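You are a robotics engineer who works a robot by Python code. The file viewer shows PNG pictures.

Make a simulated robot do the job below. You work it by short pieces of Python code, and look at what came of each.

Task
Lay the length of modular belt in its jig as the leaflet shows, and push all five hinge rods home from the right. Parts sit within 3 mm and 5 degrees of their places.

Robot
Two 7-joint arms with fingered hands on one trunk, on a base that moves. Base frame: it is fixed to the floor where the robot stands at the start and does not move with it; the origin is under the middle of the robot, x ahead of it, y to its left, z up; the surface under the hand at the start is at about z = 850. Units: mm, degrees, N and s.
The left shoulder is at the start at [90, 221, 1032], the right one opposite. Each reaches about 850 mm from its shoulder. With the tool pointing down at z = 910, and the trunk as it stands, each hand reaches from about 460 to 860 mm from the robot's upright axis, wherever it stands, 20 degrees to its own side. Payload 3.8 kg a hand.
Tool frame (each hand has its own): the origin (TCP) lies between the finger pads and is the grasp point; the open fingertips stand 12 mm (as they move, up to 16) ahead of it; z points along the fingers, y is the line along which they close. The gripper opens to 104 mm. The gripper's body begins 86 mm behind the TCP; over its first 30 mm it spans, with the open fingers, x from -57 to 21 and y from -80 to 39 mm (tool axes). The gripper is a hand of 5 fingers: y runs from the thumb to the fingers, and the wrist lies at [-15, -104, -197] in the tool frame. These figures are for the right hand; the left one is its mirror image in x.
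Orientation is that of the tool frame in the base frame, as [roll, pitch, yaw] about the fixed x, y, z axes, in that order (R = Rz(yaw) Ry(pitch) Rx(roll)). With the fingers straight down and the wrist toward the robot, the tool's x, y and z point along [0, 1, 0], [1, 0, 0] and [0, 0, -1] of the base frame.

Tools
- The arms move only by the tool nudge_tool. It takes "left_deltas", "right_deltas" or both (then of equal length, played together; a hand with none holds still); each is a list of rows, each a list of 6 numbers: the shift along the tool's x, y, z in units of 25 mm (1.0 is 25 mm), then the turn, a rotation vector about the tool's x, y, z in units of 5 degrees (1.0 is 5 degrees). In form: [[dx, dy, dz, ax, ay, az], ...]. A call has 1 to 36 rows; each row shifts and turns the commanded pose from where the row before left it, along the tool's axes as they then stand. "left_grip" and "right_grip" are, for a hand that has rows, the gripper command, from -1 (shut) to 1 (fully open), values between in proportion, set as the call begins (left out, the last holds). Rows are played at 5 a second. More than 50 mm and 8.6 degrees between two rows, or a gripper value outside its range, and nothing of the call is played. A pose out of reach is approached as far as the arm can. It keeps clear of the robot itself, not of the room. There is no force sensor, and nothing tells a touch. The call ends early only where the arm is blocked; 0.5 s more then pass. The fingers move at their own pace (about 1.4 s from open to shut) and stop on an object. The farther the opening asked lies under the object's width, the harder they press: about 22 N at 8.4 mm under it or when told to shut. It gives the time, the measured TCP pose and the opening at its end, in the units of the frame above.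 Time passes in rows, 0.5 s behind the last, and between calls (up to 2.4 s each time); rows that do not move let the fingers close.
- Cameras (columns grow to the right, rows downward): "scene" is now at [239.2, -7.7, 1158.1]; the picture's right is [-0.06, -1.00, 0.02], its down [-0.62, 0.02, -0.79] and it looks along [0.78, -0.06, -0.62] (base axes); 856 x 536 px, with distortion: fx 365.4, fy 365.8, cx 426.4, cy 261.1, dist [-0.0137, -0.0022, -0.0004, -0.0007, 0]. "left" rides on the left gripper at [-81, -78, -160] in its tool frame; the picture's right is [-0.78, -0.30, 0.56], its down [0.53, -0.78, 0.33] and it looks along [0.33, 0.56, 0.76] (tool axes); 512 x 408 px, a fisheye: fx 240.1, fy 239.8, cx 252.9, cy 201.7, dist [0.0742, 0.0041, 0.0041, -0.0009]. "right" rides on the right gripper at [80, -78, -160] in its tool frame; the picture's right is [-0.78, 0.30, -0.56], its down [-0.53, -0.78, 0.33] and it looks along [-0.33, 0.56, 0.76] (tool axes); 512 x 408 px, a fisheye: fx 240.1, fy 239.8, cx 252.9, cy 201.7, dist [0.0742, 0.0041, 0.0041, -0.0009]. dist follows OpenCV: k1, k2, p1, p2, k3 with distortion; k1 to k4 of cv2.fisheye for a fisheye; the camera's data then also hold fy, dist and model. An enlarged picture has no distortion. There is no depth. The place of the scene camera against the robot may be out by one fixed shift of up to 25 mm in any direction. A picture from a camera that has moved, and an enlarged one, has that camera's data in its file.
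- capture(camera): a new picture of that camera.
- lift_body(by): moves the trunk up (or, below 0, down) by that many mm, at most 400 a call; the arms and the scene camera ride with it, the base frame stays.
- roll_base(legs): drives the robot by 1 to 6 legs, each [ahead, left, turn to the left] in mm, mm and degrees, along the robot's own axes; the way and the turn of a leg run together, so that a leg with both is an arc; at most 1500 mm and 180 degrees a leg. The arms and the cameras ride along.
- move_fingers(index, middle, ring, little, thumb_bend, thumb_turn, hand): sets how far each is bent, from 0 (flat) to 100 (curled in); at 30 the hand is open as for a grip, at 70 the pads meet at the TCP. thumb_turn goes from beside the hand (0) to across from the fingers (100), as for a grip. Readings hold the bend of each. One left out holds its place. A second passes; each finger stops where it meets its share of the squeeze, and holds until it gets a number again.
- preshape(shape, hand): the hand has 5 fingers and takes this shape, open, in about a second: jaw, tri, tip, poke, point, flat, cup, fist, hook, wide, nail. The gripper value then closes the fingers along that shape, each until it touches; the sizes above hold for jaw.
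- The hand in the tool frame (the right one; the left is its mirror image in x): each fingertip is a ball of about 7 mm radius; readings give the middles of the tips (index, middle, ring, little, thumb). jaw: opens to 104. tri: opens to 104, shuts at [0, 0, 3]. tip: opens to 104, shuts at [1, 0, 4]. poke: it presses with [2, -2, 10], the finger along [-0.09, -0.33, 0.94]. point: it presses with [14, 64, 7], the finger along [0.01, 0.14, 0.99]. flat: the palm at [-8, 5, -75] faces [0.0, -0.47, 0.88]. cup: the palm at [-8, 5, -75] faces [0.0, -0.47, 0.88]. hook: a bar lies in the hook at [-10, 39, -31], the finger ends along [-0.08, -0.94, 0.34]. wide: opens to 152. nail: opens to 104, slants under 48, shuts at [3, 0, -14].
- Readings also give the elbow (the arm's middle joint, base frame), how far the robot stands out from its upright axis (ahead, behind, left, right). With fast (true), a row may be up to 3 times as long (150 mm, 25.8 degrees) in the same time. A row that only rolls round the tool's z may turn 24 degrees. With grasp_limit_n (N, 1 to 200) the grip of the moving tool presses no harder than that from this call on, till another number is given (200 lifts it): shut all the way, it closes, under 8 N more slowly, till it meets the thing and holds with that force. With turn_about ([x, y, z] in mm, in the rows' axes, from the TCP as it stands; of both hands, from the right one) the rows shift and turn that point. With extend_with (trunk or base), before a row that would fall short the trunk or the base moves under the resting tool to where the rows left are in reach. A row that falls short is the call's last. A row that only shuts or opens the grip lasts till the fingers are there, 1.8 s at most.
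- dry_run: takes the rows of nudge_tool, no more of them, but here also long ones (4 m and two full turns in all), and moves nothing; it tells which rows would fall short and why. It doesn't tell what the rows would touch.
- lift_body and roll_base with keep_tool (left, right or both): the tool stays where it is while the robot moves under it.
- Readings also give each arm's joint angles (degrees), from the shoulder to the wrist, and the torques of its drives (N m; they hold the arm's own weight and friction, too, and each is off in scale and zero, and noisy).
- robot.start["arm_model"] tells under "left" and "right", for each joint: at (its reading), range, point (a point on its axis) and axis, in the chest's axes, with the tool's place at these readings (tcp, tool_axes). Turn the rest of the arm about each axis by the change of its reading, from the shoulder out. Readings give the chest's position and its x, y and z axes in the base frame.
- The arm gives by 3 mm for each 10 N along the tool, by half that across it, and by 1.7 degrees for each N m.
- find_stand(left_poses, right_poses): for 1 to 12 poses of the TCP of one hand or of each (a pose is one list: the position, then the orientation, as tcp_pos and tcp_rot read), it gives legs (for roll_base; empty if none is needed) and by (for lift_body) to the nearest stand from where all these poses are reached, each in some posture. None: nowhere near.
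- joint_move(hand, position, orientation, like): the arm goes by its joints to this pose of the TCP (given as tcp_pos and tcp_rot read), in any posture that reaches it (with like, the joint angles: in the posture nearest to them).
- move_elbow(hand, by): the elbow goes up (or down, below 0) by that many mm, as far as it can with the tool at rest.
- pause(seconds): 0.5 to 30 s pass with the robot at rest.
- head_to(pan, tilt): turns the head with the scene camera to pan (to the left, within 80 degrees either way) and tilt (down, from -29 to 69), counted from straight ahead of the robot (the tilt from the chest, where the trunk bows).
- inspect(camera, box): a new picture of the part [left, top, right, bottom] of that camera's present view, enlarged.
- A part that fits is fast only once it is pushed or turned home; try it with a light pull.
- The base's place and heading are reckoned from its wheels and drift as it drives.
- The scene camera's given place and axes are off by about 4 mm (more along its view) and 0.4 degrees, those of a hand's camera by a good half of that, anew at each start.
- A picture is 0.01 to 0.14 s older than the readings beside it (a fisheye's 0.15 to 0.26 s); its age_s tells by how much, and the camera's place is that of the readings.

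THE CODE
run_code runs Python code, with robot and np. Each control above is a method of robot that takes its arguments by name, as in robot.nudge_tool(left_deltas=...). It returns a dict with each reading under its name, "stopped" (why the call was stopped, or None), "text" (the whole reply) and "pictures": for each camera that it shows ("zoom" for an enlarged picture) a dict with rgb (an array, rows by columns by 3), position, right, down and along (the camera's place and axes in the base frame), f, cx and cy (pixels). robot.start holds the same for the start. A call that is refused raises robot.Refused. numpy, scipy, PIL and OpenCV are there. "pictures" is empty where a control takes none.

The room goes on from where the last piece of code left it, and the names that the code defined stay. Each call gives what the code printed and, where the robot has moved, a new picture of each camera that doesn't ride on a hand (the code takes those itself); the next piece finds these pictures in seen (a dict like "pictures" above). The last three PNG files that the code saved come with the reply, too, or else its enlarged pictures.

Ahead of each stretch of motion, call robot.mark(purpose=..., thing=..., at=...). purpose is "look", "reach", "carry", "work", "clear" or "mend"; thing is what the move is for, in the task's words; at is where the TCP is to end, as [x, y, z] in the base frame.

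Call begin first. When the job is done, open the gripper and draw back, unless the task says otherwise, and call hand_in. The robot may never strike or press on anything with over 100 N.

Request:
begin()

```text
The code runs in /workdir/runs/start0.
time_s: 0.0
left_tcp_pos: [571.6, 172.1, 1091.7]
left_tcp_rot: [180.0, 0.0, 90.1]
left_finger_gap: 103.6
left_shape: jaw
left_bend: [30.0, 30.0, 30.0, 30.0, 30.0, 97.0]
left_fingertips: [[-6.0, 57.8, 2.9], [10.7, 59.2, 3.3], [28.0, 60.8, -0.3], [42.8, 57.5, -19.4], [0.5, -59.7, 1.8]]
left_joint angles: [103.2, 33.3, -39.4, 96.6, 57.0, -115.2, 40.7]
left_joint torques: [15.54, 0.17, 5.36, 0.95, -0.64, 0.65, -0.23]
left_elbow: [346.1, 368.5, 1041.2]
right_tcp_pos: [481.2, -235.3, 1120.1]
right_tcp_rot: [-180.0, 0.0, 90.0]
right_finger_gap: 103.6
right_shape: jaw
right_bend: [30.0, 30.0, 30.0, 30.0, 30.0, 97.0]
right_fingertips: [[6.1, 58.3, 3.2], [-11.0, 59.1, 3.9], [-27.9, 59.3, 0.7], [-43.0, 57.3, -18.7], [-0.6, -58.7, 1.8]]
right_joint angles: [12.3, 127.5, 40.3, 109.8, 114.0, -74.8, 41.5]
right_joint torques: [10.89, 5.26, 4.51, -6.46, -0.25, 0.81, 0.0]
right_elbow: [126.6, -441.4, 1224.2]
trunk travel left (down, up): [-125.0, 331.0]
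robot x, y, heading: [-1.8, 2.2, -0.1]
stands out: [648.0, 316.0, 445.0, 521.0]
chest position: [50.4, 0.1, 1042.8]
chest axes: [[0.9593, 0.0, -0.2825], [0.0, 1.0, 0.0], [0.2825, 0.0, 0.9593]]
head pan, tilt: [-3.8, 21.8]
at 0 s; pictures: scene
```

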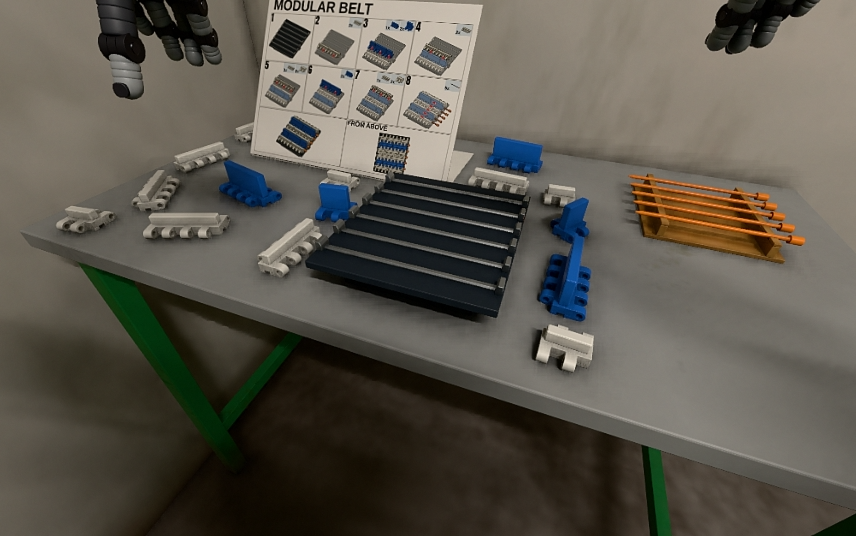

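```python
print(robot.start.keys())
print(robot.start['arm_model'])
p=robot.start['pictures']['scene']
print({k:v for k,v in p.items() if k!='rgb'})
r=robot.inspect(camera='scene',box=[245,0,490,180])
print(r['text'])
print({k:v for k,v in r['pictures']['zoom'].items() if k!='rgb'}, r['pictures']['zoom']['rgb'].shape)
```

```text
dict_keys(['stopped', 'text', 'time_s', 'left_tcp_pos', 'left_tcp_rot', 'left_finger_gap', 'left_shape', 'left_bend', 'left_fingertips', 'left_joint angles', 'left_joint torques', 'left_elbow', 'right_tcp_pos', 'right_tcp_rot', 'right_finger_gap', 'right_shape', 'right_bend', 'right_fingertips', 'right_joint angles', 'right_joint torques', 'right_elbow', 'trunk travel left (down, up)', 'robot x, y, heading', 'stands out', 'chest position', 'chest axes', 'head pan, tilt', 'pictures', 'arm_model'])
{'left': {'at': [103.21, 33.35, -39.38, 96.59, 56.97, -115.17, 40.66], 'range': [[-66.0, 170.0], [-23.0, 147.0], [-147.0, 147.0], [2.0, 144.0], [-164.0, 164.0], [-115.0, 115.0], [-172.0, 172.0]], 'point': [[39.6, 152.1, 0.2], [39.6, 221.1, 0.2], [110.9, 269.3, 16.9], [281.9, 366.0, 80.6], [313.5, 318.5, 173.5], [328.7, 187.0, 353.0], [372.9, 187.0, 320.2]], 'axis': [[0.0, -1.0, 0.0], [-0.2288, 0.0, 0.9735], [-0.8132, -0.5497, -0.1911], [0.5588, -0.6457, -0.5204], [-0.0682, 0.5895, -0.8048], [-0.3883, -0.7588, -0.5229], [-0.8027, -0.0002, 0.5963]], 'slides': [False, False, False, False, False, False, False], 'tcp': [484.6, 172.0, 193.3], 'tool_axes': [[-0.0003, 1.0, -0.0001], [0.9594, 0.0003, 0.2822], [0.2822, 0.0, -0.9594]]}, 'right': {'at': [12.31, 127.49, 40.33, 109.75, 114.04, -74.8, 41.47], 'range': [[-66.0, 170.0], [-23.0, 147.0], [-147.0, 147.0], [2.0, 144.0], [-164.0, 164.0], [-115.0, 115.0], [-172.0, 172.0]], 'point': [[39.6, -152.1, 0.2], [39.6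, -221.1, 0.2], [28.2, -290.6, 52.3], [20.4, -441.1, 193.5], [90.5, -392.2, 261.2], [233.6, -249.7, 355.9], [277.8, -249.7, 323.1]], 'axis': [[0.0, -1.0, 0.0], [-0.9769, 0.0, -0.2136], [-0.13, -0.7934, 0.5946], [-0.7615, 0.464, 0.4527], [0.6416, 0.6389, 0.4244], [0.3945, -0.7494, 0.5317], [0.803, -0.0001, -0.5959]], 'slides': [False, False, False, False, False, False, False], 'tcp': [389.5, -234.7, 196.2], 'tool_axes': [[0.0002, 1.0, 0.0001], [0.9592, -0.0003, 0.2827], [0.2827, 0.0001, -0.9592]]}}
{'position': array([ 239.2,   -7.7, 1158.1]), 'right': array([-0.0631, -0.9978,  0.0186]), 'down': array([-0.6174,  0.0244, -0.7863]), 'along': array([ 0.7841, -0.061 , -0.6176]), 'f': 365.4, 'cx': 426.4, 'cy': 261.1, 'fy': 365.8, 'dist': array([-0.0137, -0.0022, -0.0004, -0.0007,  0.    ]), 'model': 'radial', 'age_s': 0.045}
2.94 times; it has an f, cx and cy of its own
{'position': array([ 239.2,   -7.7, 1158.1]), 'right': array([-0.0631, -0.9978,  0.0186]), 'down': array([-0.6174,  0.0244, -0.7863]), 'along': array([ 0.7841, -0.061 , -0.6176]), 'f': 1074.7, 'cx': 602.8, 'cy': 774.8, 'age_s': 0.045} (537, 856, 3)
at 0 s; pictures: 002_zoom.png
```

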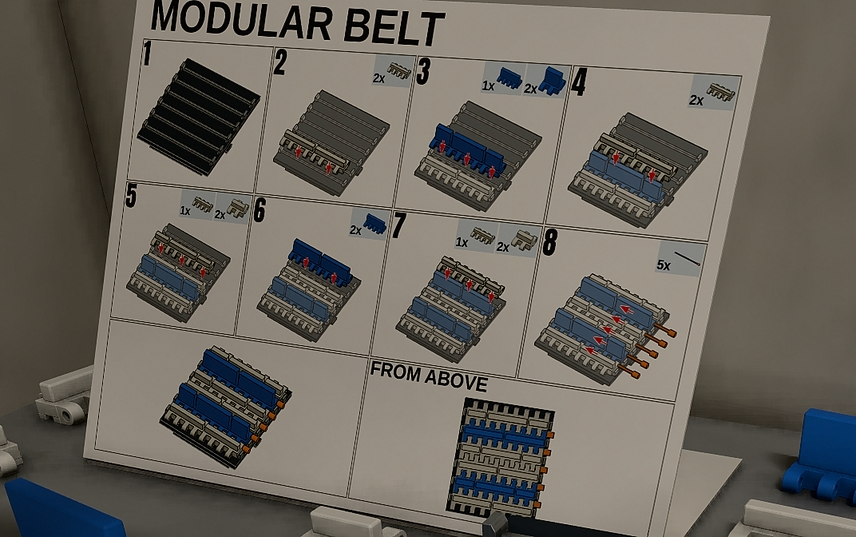

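```python
from PIL import Image
import cv2
def zoom(box,name=None,cam='scene'):
    r=robot.inspect(camera=cam,box=box)
    p=r['pictures']['zoom']
    if name: Image.fromarray(p['rgb']).save(name)
    return p
z1=zoom([265,10,365,70],'a.png')
z2=zoom([355,12,480,85],'b.png')
z3=zoom([255,55,355,115],'c.png')
```

```text
at 0 s; pictures: a.png, b.png, c.png
```

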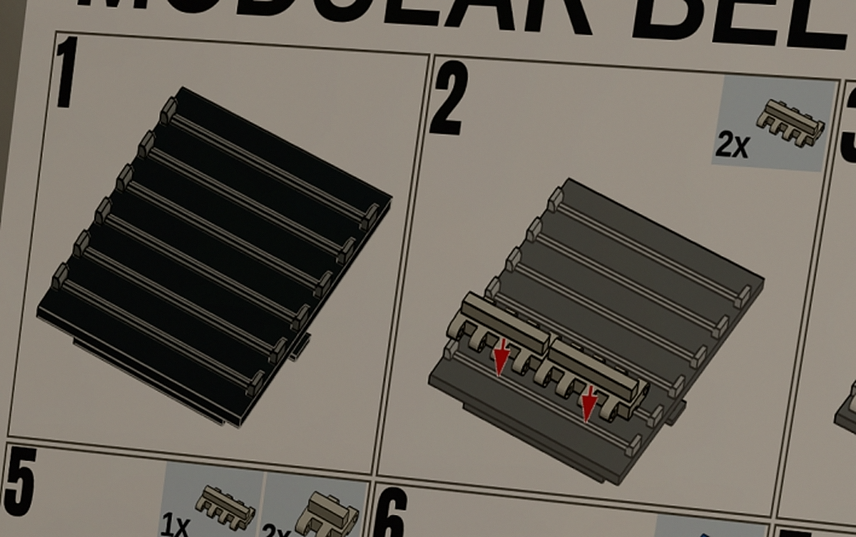

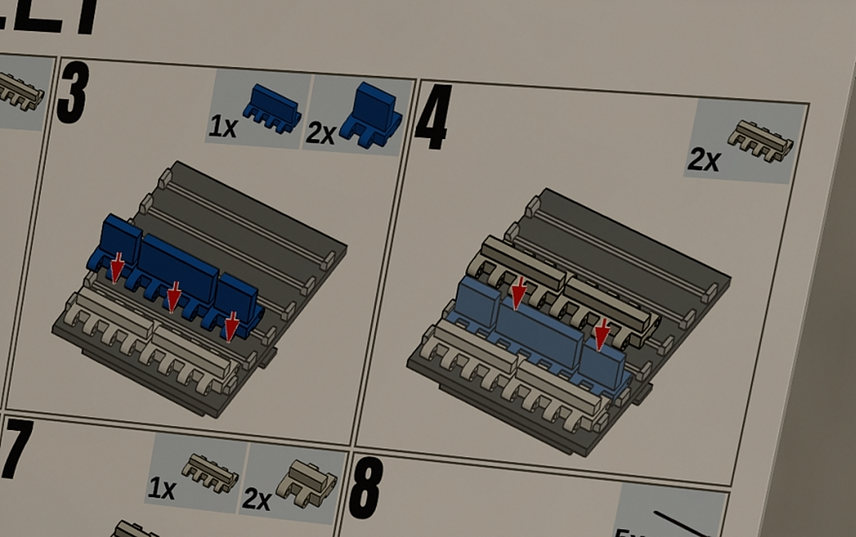

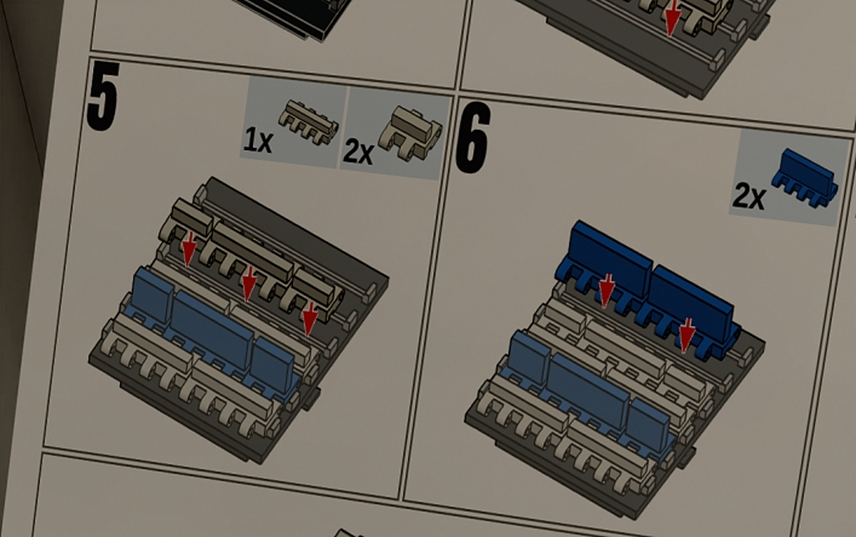

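```python
z1=zoom([348,70,463,135],'a.png')
z2=zoom([255,105,345,165],'b.png')
z3=zoom([350,118,440,182],'c.png')
```

```text
at 0 s; pictures: a.png, b.png, c.png
```

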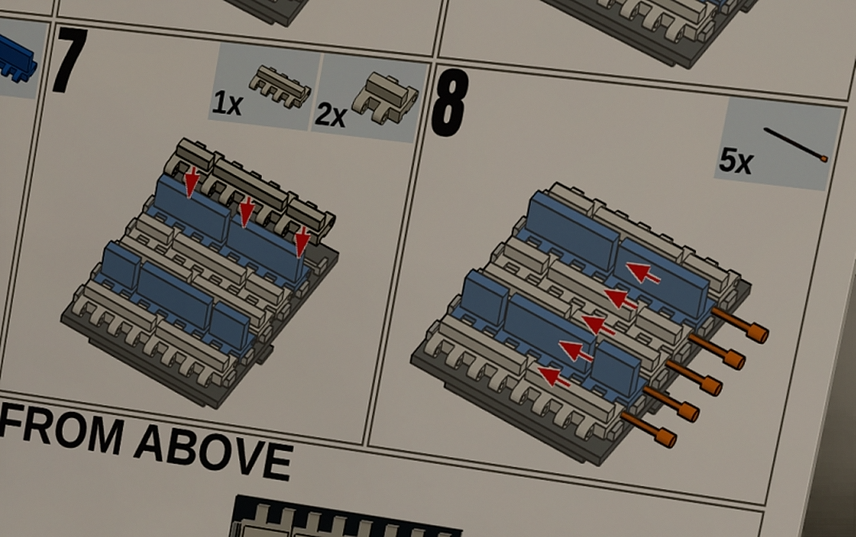

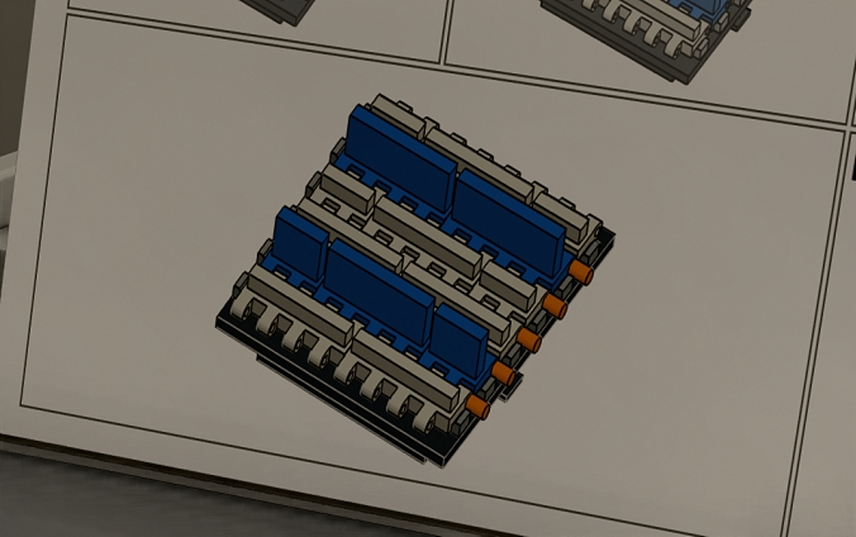

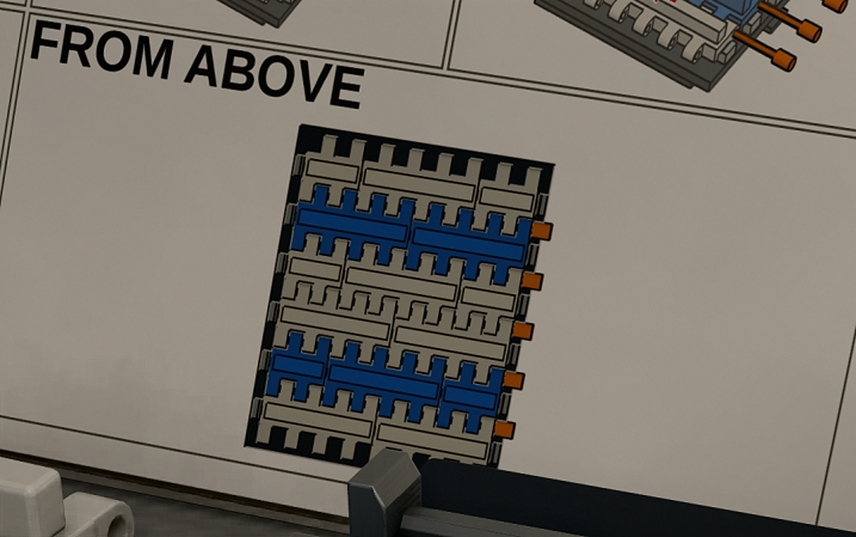

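```python
z1=zoom([290,160,550,330],'a.png')
z2=zoom([40,110,330,290],'b.png')
z3=zoom([460,125,660,250],'c.png')
```

```text
at 0 s; pictures: a.png, b.png, c.png
```

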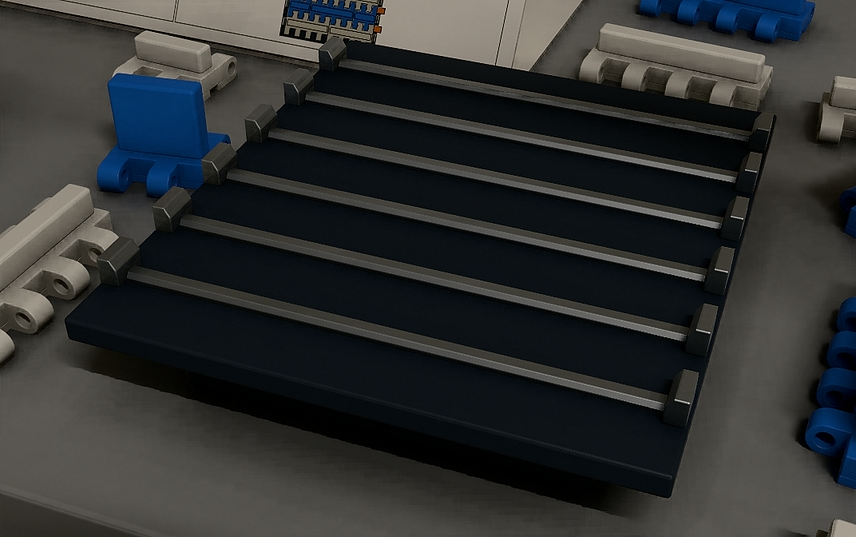

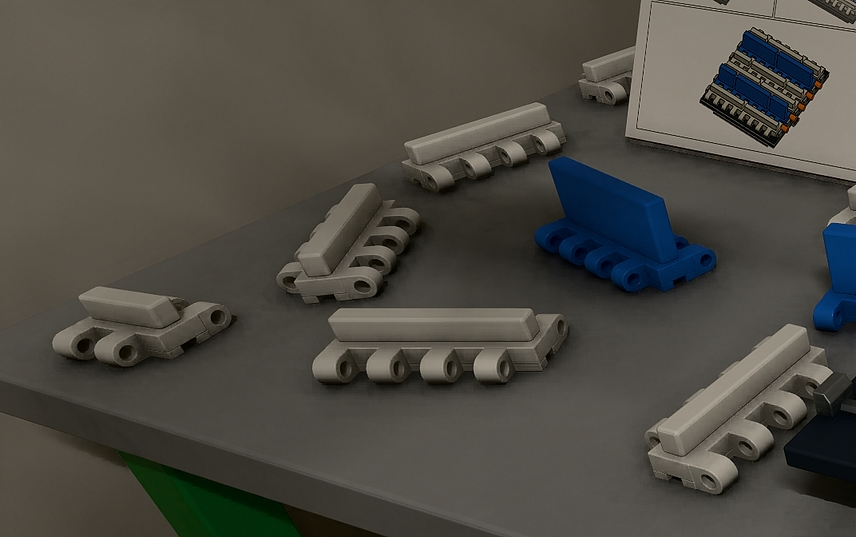

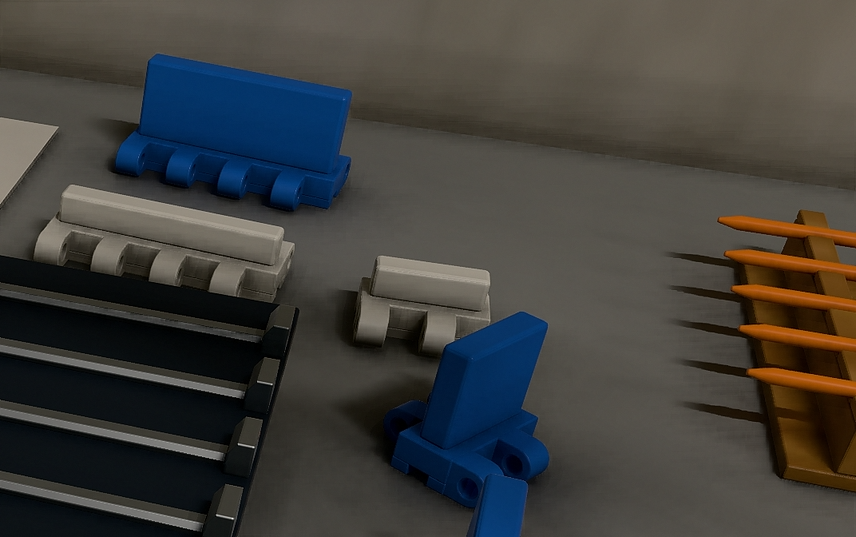

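```python
z1=zoom([480,230,660,380],'a.png')
z2=zoom([615,155,825,275],'b.png')
z3=zoom([215,150,395,285],'c.png')
```

```text
at 0 s; pictures: a.png, b.png, c.png
```

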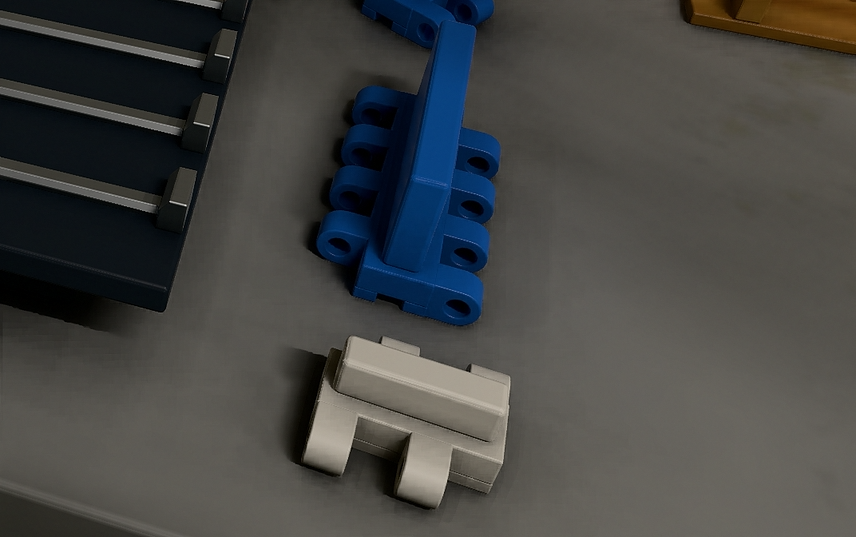

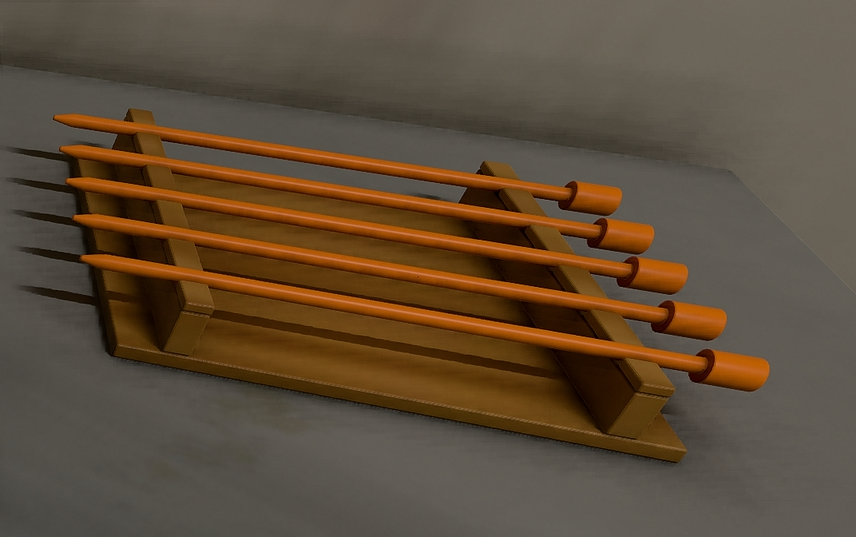

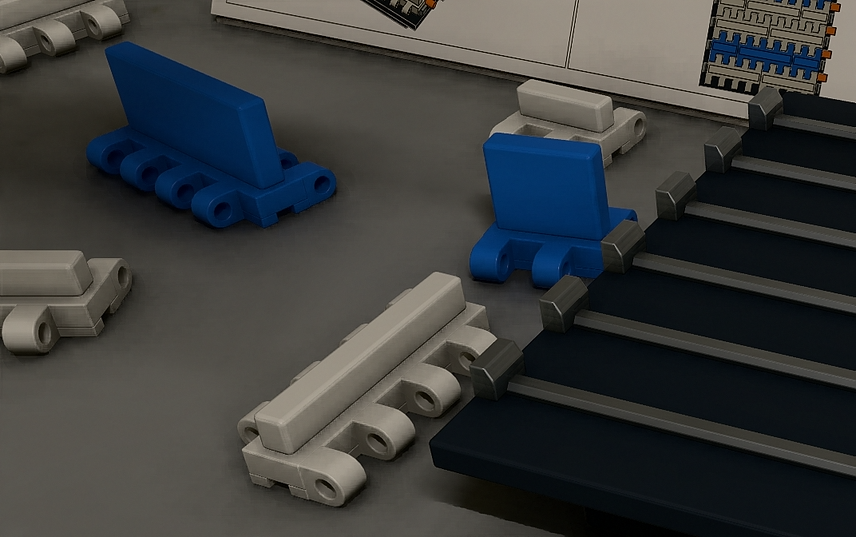

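```python
L0=robot.capture(camera='left')['pictures']['left']
R0=robot.capture(camera='right')['pictures']['right']
S0=robot.capture(camera='scene')['pictures']['scene']
for p in (L0,R0,S0): print({k:v for k,v in p.items() if k!='rgb'})
Image.fromarray(L0['rgb']).resize((1024,816),Image.LANCZOS).save('a.png')
Image.fromarray(R0['rgb']).resize((1024,816),Image.LANCZOS).save('b.png')
Image.fromarray(S0['rgb']).resize((1712,1072),Image.LANCZOS).save('c.png')
import os; print(os.getcwd(), os.listdir('.'))
```

```text
{'position': array([ 494.5,   91.7, 1253.7]), 'right': array([-0.2961, -0.7762, -0.5566]), 'down': array([-0.7772,  0.5346, -0.332 ]), 'along': array([ 0.5552,  0.3343, -0.7616]), 'f': 240.1, 'cx': 252.9, 'cy': 201.7, 'fy': 239.8, 'dist': array([ 0.0742,  0.0041,  0.0041, -0.0009]), 'model': 'fisheye', 'age_s': 0.185}
{'position': array([ 403.9, -154. , 1281. ]), 'right': array([ 0.2966, -0.7768,  0.5555]), 'down': array([-0.777 , -0.5345, -0.3325]), 'along': array([ 0.5552, -0.333 , -0.7621]), 'f': 240.1, 'cx': 252.9, 'cy': 201.7, 'fy': 239.8, 'dist': array([ 0.0742,  0.0041,  0.0041, -0.0009]), 'model': 'fisheye', 'age_s': 0.238}
{'position': array([ 239.2,   -7.7, 1158.1]), 'right': array([-0.0631, -0.9978,  0.0186]), 'down': array([-0.6174,  0.0244, -0.7863]), 'along': array([ 0.7841, -0.061 , -0.6176]), 'f': 365.4, 'cx': 426.4, 'cy': 261.1, 'fy': 365.8, 'dist': array([-0.0137, -0.0022, -0.0004, -0.0007,  0.    ]), 'model': 'radial', 'age_s': 0.045}
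/workdir/runs/start0 ['now.json', '.link', '.new', 'a.png', '.mark', 'c.png', '.shown', 'printed.txt', 'pics', 'b.png']
at 0 s; pictures: a.png, b.png, c.png
```

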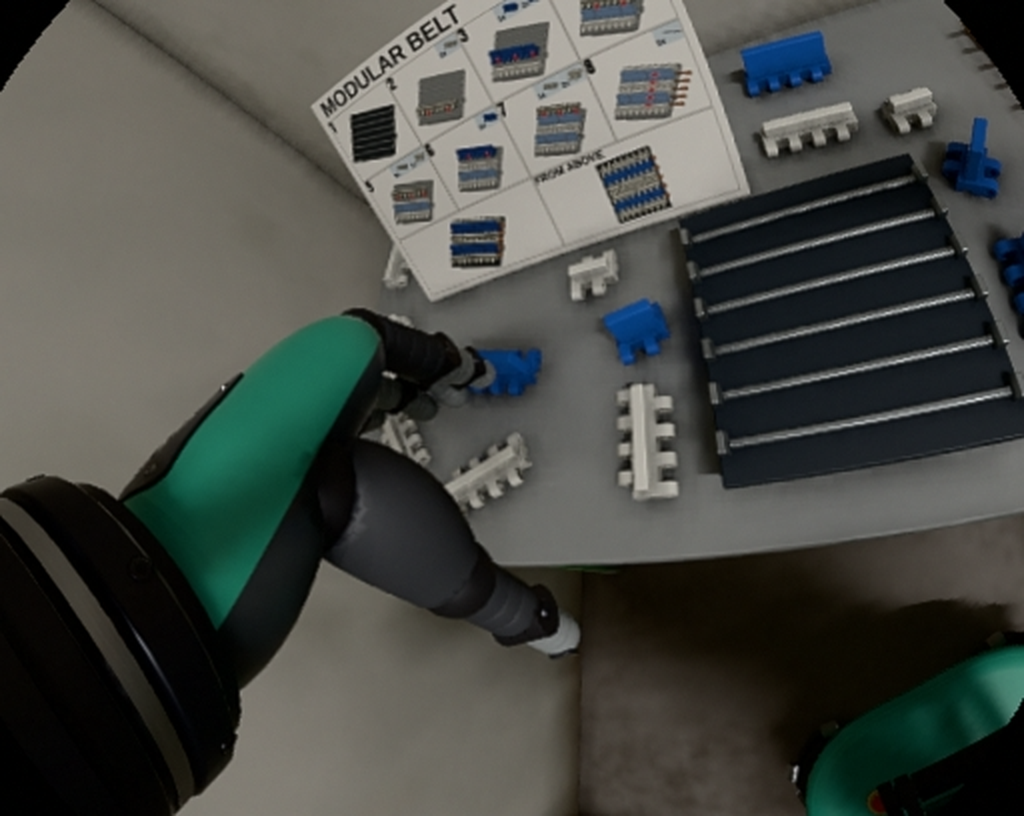

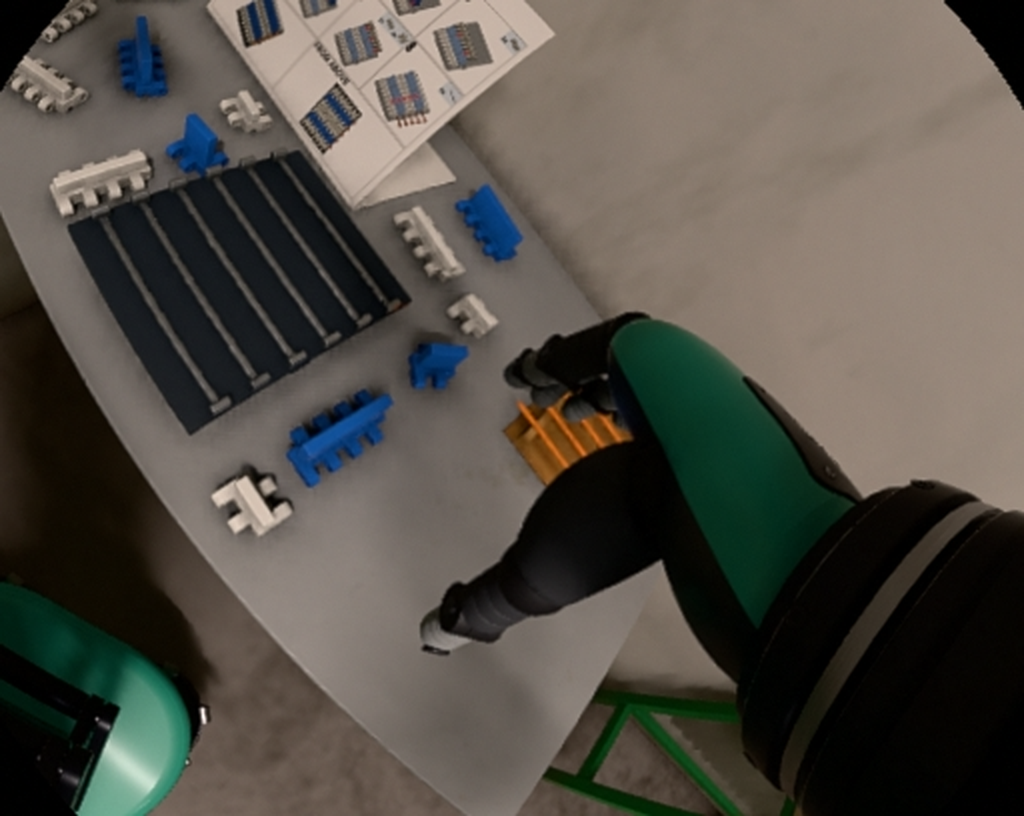

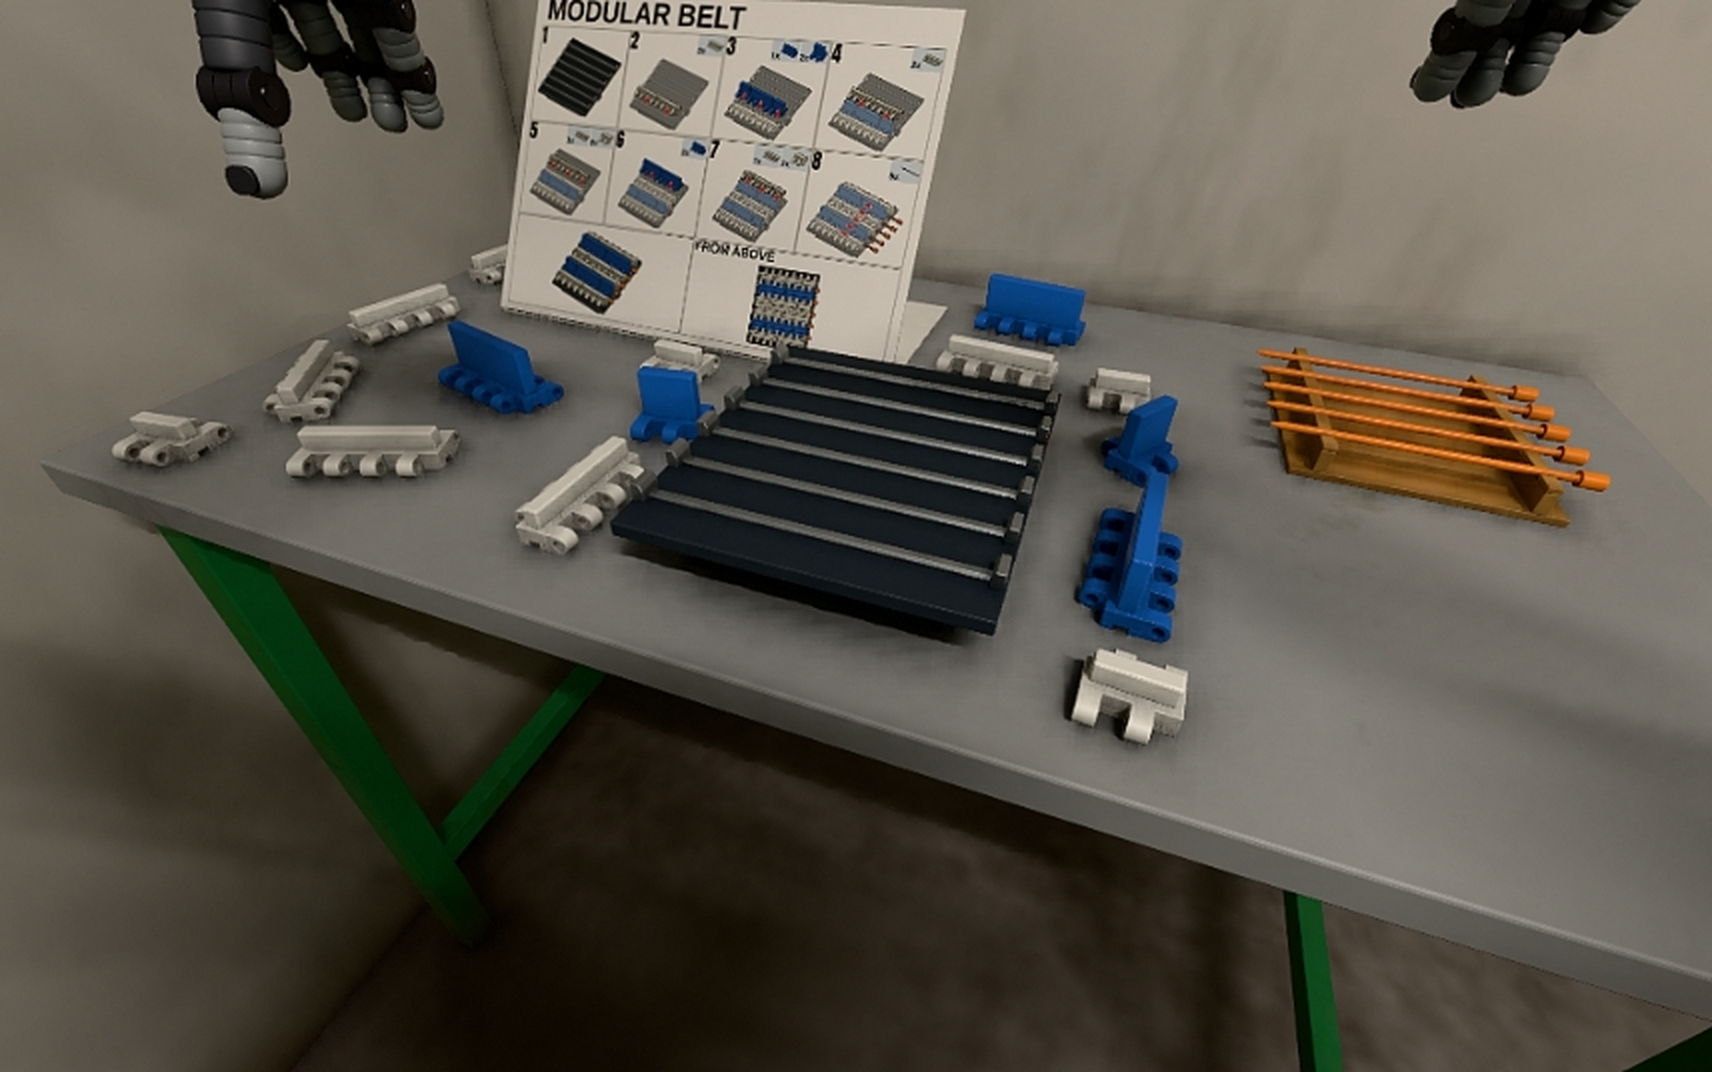

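```python
import pickle, time
from scipy.spatial.transform import Rotation as Rot
from scipy.optimize import least_squares
def info(p): return {k:v for k,v in p.items() if k!='rgb'}, p['rgb'].shape
zl=zoom([325,65,512,255],'a.png','left'); print(info(zl))
zr=zoom([20,60,220,230],'b.png','right'); print(info(zr))
zs=zoom([290,160,550,330],'c.png'); print(info(zs))
```

```text
({'position': array([ 494.5,   91.7, 1253.7]), 'right': array([-0.2961, -0.7762, -0.5566]), 'down': array([-0.7772,  0.5346, -0.332 ]), 'along': array([ 0.5552,  0.3343, -0.7616]), 'f': 351.3, 'cx': -109.1, 'cy': 362.6, 'age_s': 0.185}, (512, 512, 3))
({'position': array([ 403.9, -154. , 1281. ]), 'right': array([ 0.2966, -0.7768,  0.5555]), 'down': array([-0.777 , -0.5345, -0.3325]), 'along': array([ 0.5552, -0.333 , -0.7621]), 'f': 386.3, 'cx': 565.2, 'cy': 397.6, 'age_s': 0.238}, (512, 512, 3))
({'position': array([ 239.2,   -7.7, 1158.1]), 'right': array([-0.0631, -0.9978,  0.0186]), 'down': array([-0.6174,  0.0244, -0.7863]), 'along': array([ 0.7841, -0.061 , -0.6176]), 'f': 1151.5, 'cx': 447.8, 'cy': 319.0, 'age_s': 0.045}, (537, 856, 3))
at 0 s; pictures: a.png, b.png, c.png
```

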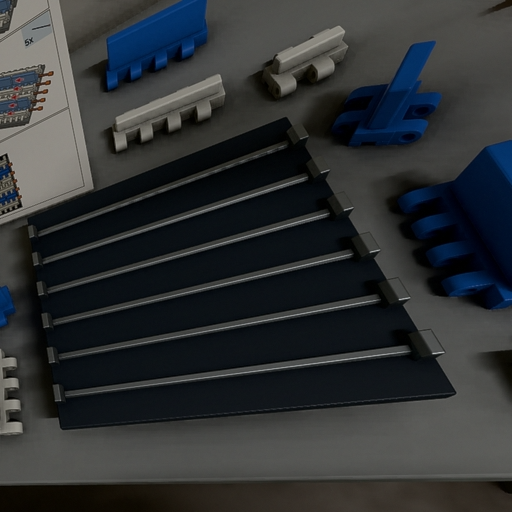

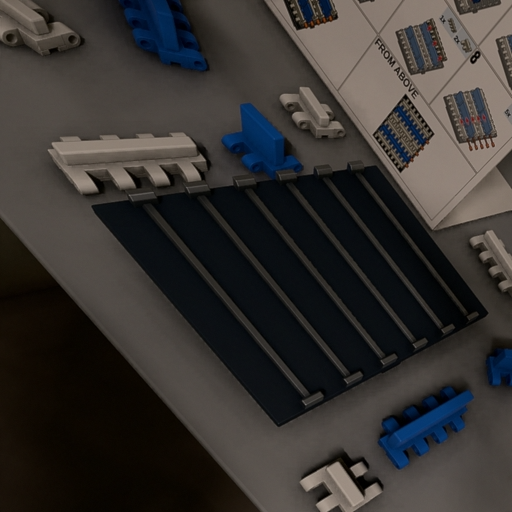

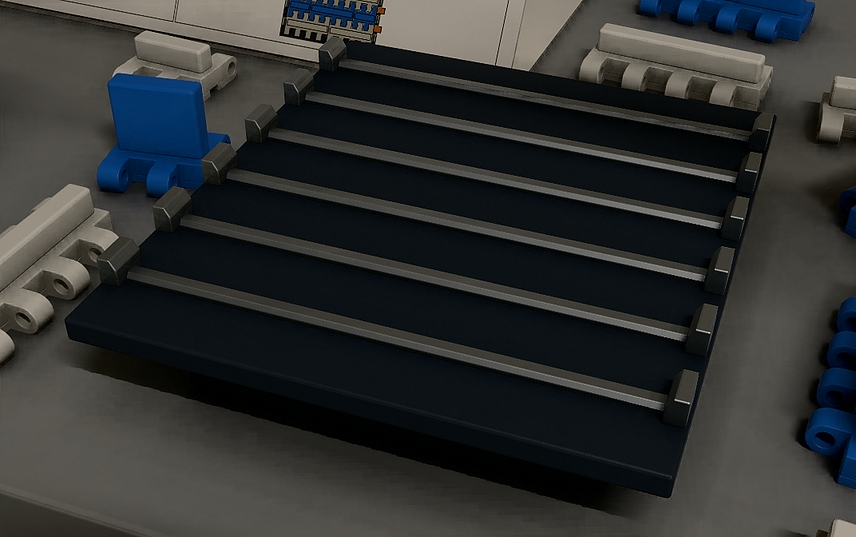

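```python
lib = r'''
import numpy as np, cv2, pickle
from PIL import Image
from scipy.spatial.transform import Rotation as Rot
from scipy.optimize import least_squares
def axes(p): return np.array([p['right'],p['down'],p['along']],float)
def orth(A):
    u,s,vt=np.linalg.svd(A); return u@vt
def proj(p,X):
    X=np.atleast_2d(np.asarray(X,float))
    c=(X-p['position'])@orth(axes(p)).T
    m=p.get('model')
    if m=='fisheye':
        r=np.hypot(c[:,0],c[:,1]); th=np.arctan2(r,c[:,2]); k=p['dist']
        td=th*(1+k[0]*th**2+k[1]*th**4+k[2]*th**6+k[3]*th**8)
        s=td/np.maximum(r,1e-9); x=c[:,0]*s; y=c[:,1]*s
    else:
        x=c[:,0]/c[:,2]; y=c[:,1]/c[:,2]
        if m=='radial':
            k1,k2,p1,p2,k3=p['dist']; r2=x*x+y*y; d=1+k1*r2+k2*r2*r2+k3*r2**3
            x,y=x*d+2*p1*x*y+p2*(r2+2*x*x), y*d+p1*(r2+2*y*y)+2*p2*x*y
    return np.c_[x*p['f']+p['cx'], y*p.get('fy',p['f'])+p['cy']]
def ray(p,uv):
    uv=np.atleast_2d(np.asarray(uv,float))
    x=(uv[:,0]-p['cx'])/p['f']; y=(uv[:,1]-p['cy'])/p.get('fy',p['f'])
    m=p.get('model')
    if m=='fisheye':
        td=np.hypot(x,y); th=td.copy(); k=p['dist']
        for i in range(20): th=td/(1+k[0]*th**2+k[1]*th**4+k[2]*th**6+k[3]*th**8)
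        s=np.sin(th)/np.maximum(td,1e-9); c=np.c_[x*s,y*s,np.cos(th)]
    else:
        if m=='radial':
            k1,k2,p1,p2,k3=p['dist']; x0,y0=x.copy(),y.copy()
            for i in range(20):
                r2=x*x+y*y; d=1+k1*r2+k2*r2*r2+k3*r2**3
                x,y=(x0-2*p1*x*y-p2*(r2+2*x*x))/d,(y0-p1*(r2+2*y*y)-2*p2*x*y)/d
        c=np.c_[x,y,np.ones_like(x)]
    d=c@orth(axes(p)); return d/np.linalg.norm(d,axis=1,keepdims=True)
def onz(p,uv,z):
    d=ray(p,uv); t=(z-p['position'][2])/d[:,2]; return p['position']+d*t[:,None]
def tri(obs):
    A=np.zeros((3,3)); b=np.zeros(3)
    for p,uv in obs:
        d=ray(p,uv)[0]; M=np.eye(3)-np.outer(d,d); A+=M; b+=M@p['position']
    X=np.linalg.solve(A,b)
    e=[np.linalg.norm(np.cross(X-p['position'],ray(p,uv)[0])) for p,uv in obs]
    return X,np.array(e)
'''
open('/workdir/runs/start0/lib1.py','w').write(lib); exec(lib)
np.set_printoptions(precision=2,suppress=True,linewidth=160)
cl=[(62,428),(455,393),(288,118),(27,219)]
cr=[(92,206),(278,425),(487,314),(376,166)]
cs=[(66,319),(672,477),(777,115),None]
for a,b,c in zip(cl,cr,cs):
    X,e=tri([(zl,a),(zr,b)]); print(X,e, proj(zs,X), c)
```

```text
[578.97 110.41 898.21] [2.07 2.07] [[ 52.43 312.02]] (66, 319)
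[494.94 -89.05 900.37] [2.32 2.32] [[638.08 454.04]] (672, 477)
[ 721.08 -183.12  902.56] [3.46 3.46] [[742.64 106.42]] (777, 115)
[809.52  14.81 899.01] [3.43 3.43] [[327.6   37.99]] None
at 0 s; pictures: none, as the robot has not moved
```

```python
lib2 = r'''
class View:
    """all tiles of one camera at one moment"""
    def __init__(s,cam):
        s.cam=cam; r=robot.capture(camera=cam); s.base=r['pictures'][cam]; s.tiles=[]
        s.state=dict(STATE)
    def add(s,box):
        p=robot.inspect(camera=s.cam,box=[int(round(b)) for b in box])['pictures']['zoom']; s.tiles.append(p); return p
    def cover(s,box,tw,th,ov=0.12):
        W=s.base['rgb'].shape[1]; H=s.base['rgb'].shape[0]
        l,t,r,b=max(box[0],0),max(box[1],0),min(box[2],W),min(box[3],H)
        if r-l<4 or b-t<4: return
        nx=max(1,int(np.ceil((r-l-tw*ov)/(tw*(1-ov))))); ny=max(1,int(np.ceil((b-t-th*ov)/(th*(1-ov)))))
        xs=np.linspace(l,r-tw,nx) if nx>1 else [np.clip((l+r-tw)/2,0,W-tw)]
        ys=np.linspace(t,b-th,ny) if ny>1 else [np.clip((t+b-th)/2,0,H-th)]
        for y in ys:
            for x in xs:
                try: s.add([x,y,x+tw,y+th])
                except robot.Refused as e: pass
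'''
STATE={k:v for k,v in robot.start.items() if k not in('pictures','text','arm_model')}
exec(lib2)
t0=time.time()
r=robot.inspect(camera='scene',box=[300,170,442,259]); print(time.time()-t0, r['text'], r.keys())
r=robot.inspect(camera='left',box=[330,100,400,170]); print(time.time()-t0, r['text'],info(r['pictures']['zoom']))
r=robot.inspect(camera='left',box=[220,160,290,230]); print(time.time()-t0, r['text'],info(r['pictures']['zoom']))
```

```text
1.686997652053833 6.02 times; it has an f, cx and cy of its own dict_keys(['stopped', 'text', '6.02 times; it has an f, cx and cy of its own', 'pictures'])
2.8842532634735107 5.54 times; it has an f, cx and cy of its own ({'position': array([ 494.5,   91.7, 1253.7]), 'right': array([-0.3 , -0.78, -0.56]), 'down': array([-0.78,  0.53, -0.33]), 'along': array([ 0.56,  0.33, -0.76]), 'f': 1330.5, 'cx': -441.6, 'cy': 676.5, 'age_s': 0.185}, (512, 512, 3))
4.046097993850708 7.21 times; it has an f, cx and cy of its own ({'position': array([ 494.5,   91.7, 1253.7]), 'right': array([-0.3 , -0.78, -0.56]), 'down': array([-0.78,  0.53, -0.33]), 'along': array([ 0.56,  0.33, -0.76]), 'f': 1731.9, 'cx': 240.2, 'cy': 305.3, 'age_s': 0.185}, (512, 512, 3))
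at 0 s; pictures: 021_zoom.png, 022_zoom.png, 023_zoom.png
```

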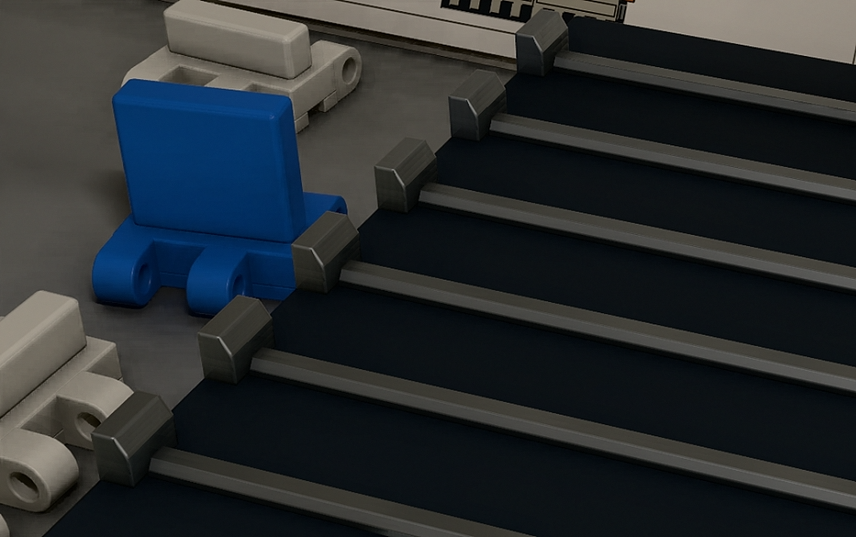

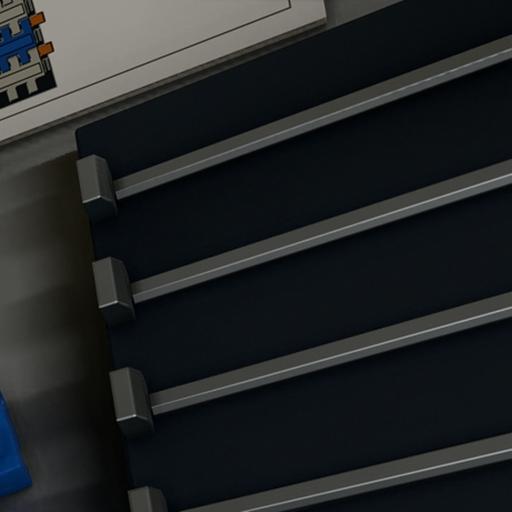

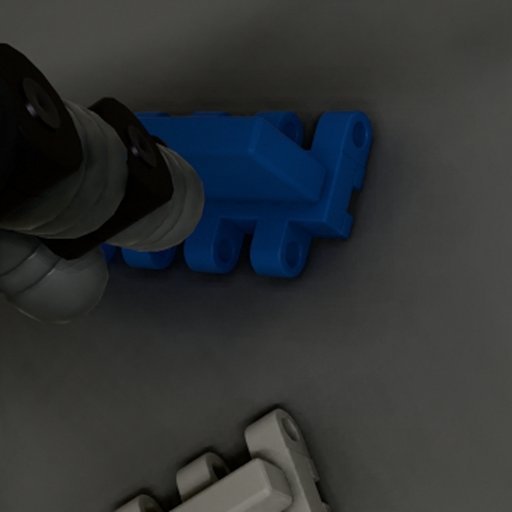

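```python
VS0=View('scene'); VS0.cover([20,0,830,385],142,89)
print(len(VS0.tiles))
Image.fromarray(VS0.tiles[0]['rgb']).save('a.png')
```

```text
35
at 0 s; pictures: a.png
```

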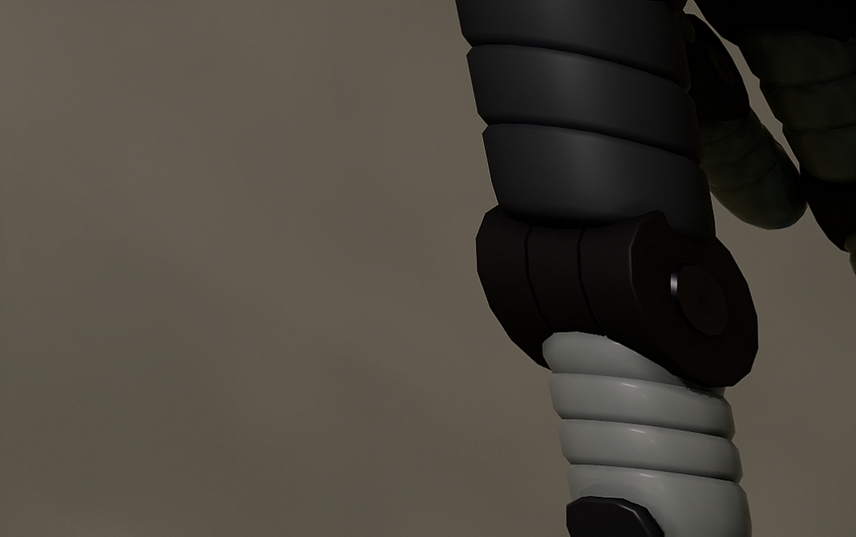

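```python
VL0=View('left'); VL0.cover([150,0,512,335],75,75)
VR0=View('right'); VR0.cover([0,0,330,335],75,75)
print(len(VL0.tiles),len(VR0.tiles))
pickle.dump({k:(v.base,v.tiles,v.state) for k,v in dict(S=VS0,L=VL0,R=VR0).items()},open('v0.pkl','wb'))
lib3=r'''
def vcam(pos,X,half,n=700,up=(0,0,1),aspect=1.0):
    """a virtual pinhole camera at pos that looks at X and sees +-half mm there"""
    a=np.asarray(X,float)-pos; D=np.linalg.norm(a); a/=D
    r=np.cross(a,np.asarray(up,float)); r/=np.linalg.norm(r); d=np.cross(a,r)
    W=int(n*aspect)
    return dict(position=np.array(pos,float),right=r,down=d,along=a,f=n/2*D/half,cx=W/2-.5,cy=n/2-.5,shape=(n,W))
def render(V,vc):
    H,W=vc['shape']; u,v=np.meshgrid(np.arange(W),np.arange(H))
    d=ray(vc,np.c_[u.ravel(),v.ravel()]); P=V.base['position']+d*100
    def samp(p):
        uv=proj(p,P).astype(np.float32).reshape(H,W,2)
        im=cv2.remap(p['rgb'],uv[...,0],uv[...,1],cv2.INTER_CUBIC).astype(np.float32)
        h,w=p['rgb'].shape[:2]
        m=np.minimum(np.minimum(uv[...,0],w-1-uv[...,0]),np.minimum(uv[...,1],h-1-uv[...,1]))
        m=np.where((d@p['along']).reshape(H,W)>0.05,m,-1)
        return im,np.clip(m-2,0,30)
    im,m=samp(V.base); acc=im*1e-4; ws=np.full((H,W),1e-4)
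    cor=ray(vc,[(0,0),(W,0),(0,H),(W,H),(W/2,H/2)])
    ang=np.arccos(np.clip(cor[:4]@cor[4],-1,1)).max()
    for p in V.tiles:
        h,w=p['rgb'].shape[:2]; c2=ray(p,[(0,0),(w,0),(0,h),(w,h),(w/2,h/2)])
        if np.arccos(np.clip(c2[4]@cor[4],-1,1))>ang+np.arccos(np.clip(c2[:4]@c2[4],-1,1)).max(): continue
        im,m=samp(p); m=m*(p['f']/1000)**2; acc+=im*m[...,None]; ws+=m
    out=dict(vc); out['rgb']=np.clip(acc/ws[...,None],0,255).astype(np.uint8); return out
def bright(im,g=0.6):
    return (255*(np.clip(im/200.,0,1))**g).astype(np.uint8)
def grid(im,step=50):
    im=im.copy(); H,W=im.shape[:2]
    for x in range(0,W,step):
        cv2.line(im,(x,0),(x,6),(255,255,0),1)
        if x%100==0: cv2.putText(im,str(x),(x+2,18),0,0.4,(255,255,0),1)
    for y in range(0,H,step):
        cv2.line(im,(0,y),(6,y),(255,255,0),1)
        if y%100==0: cv2.putText(im,str(y),(8,y+4),0,0.4,(255,255,0),1)
    return im
def save(im,name): Image.fromarray(im).save(name)
'''
exec(lib3)
J0=np.array([650,-35,900.])
js=render(VS0,vcam(VS0.base['position'],J0,110,900,aspect=1.6)); save(grid(bright(js['rgb'])),'a.png')
jl=render(VL0,vcam(VL0.base['position'],J0,160,1100,aspect=1.2)); save(grid(bright(jl['rgb'])),'b.png')
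jr=render(VR0,vcam(VR0.base['position'],J0,160,1100,aspect=1.2)); save(grid(bright(jr['rgb'])),'c.png')
```

```text
30 25
at 0 s; pictures: a.png, b.png, c.png
```

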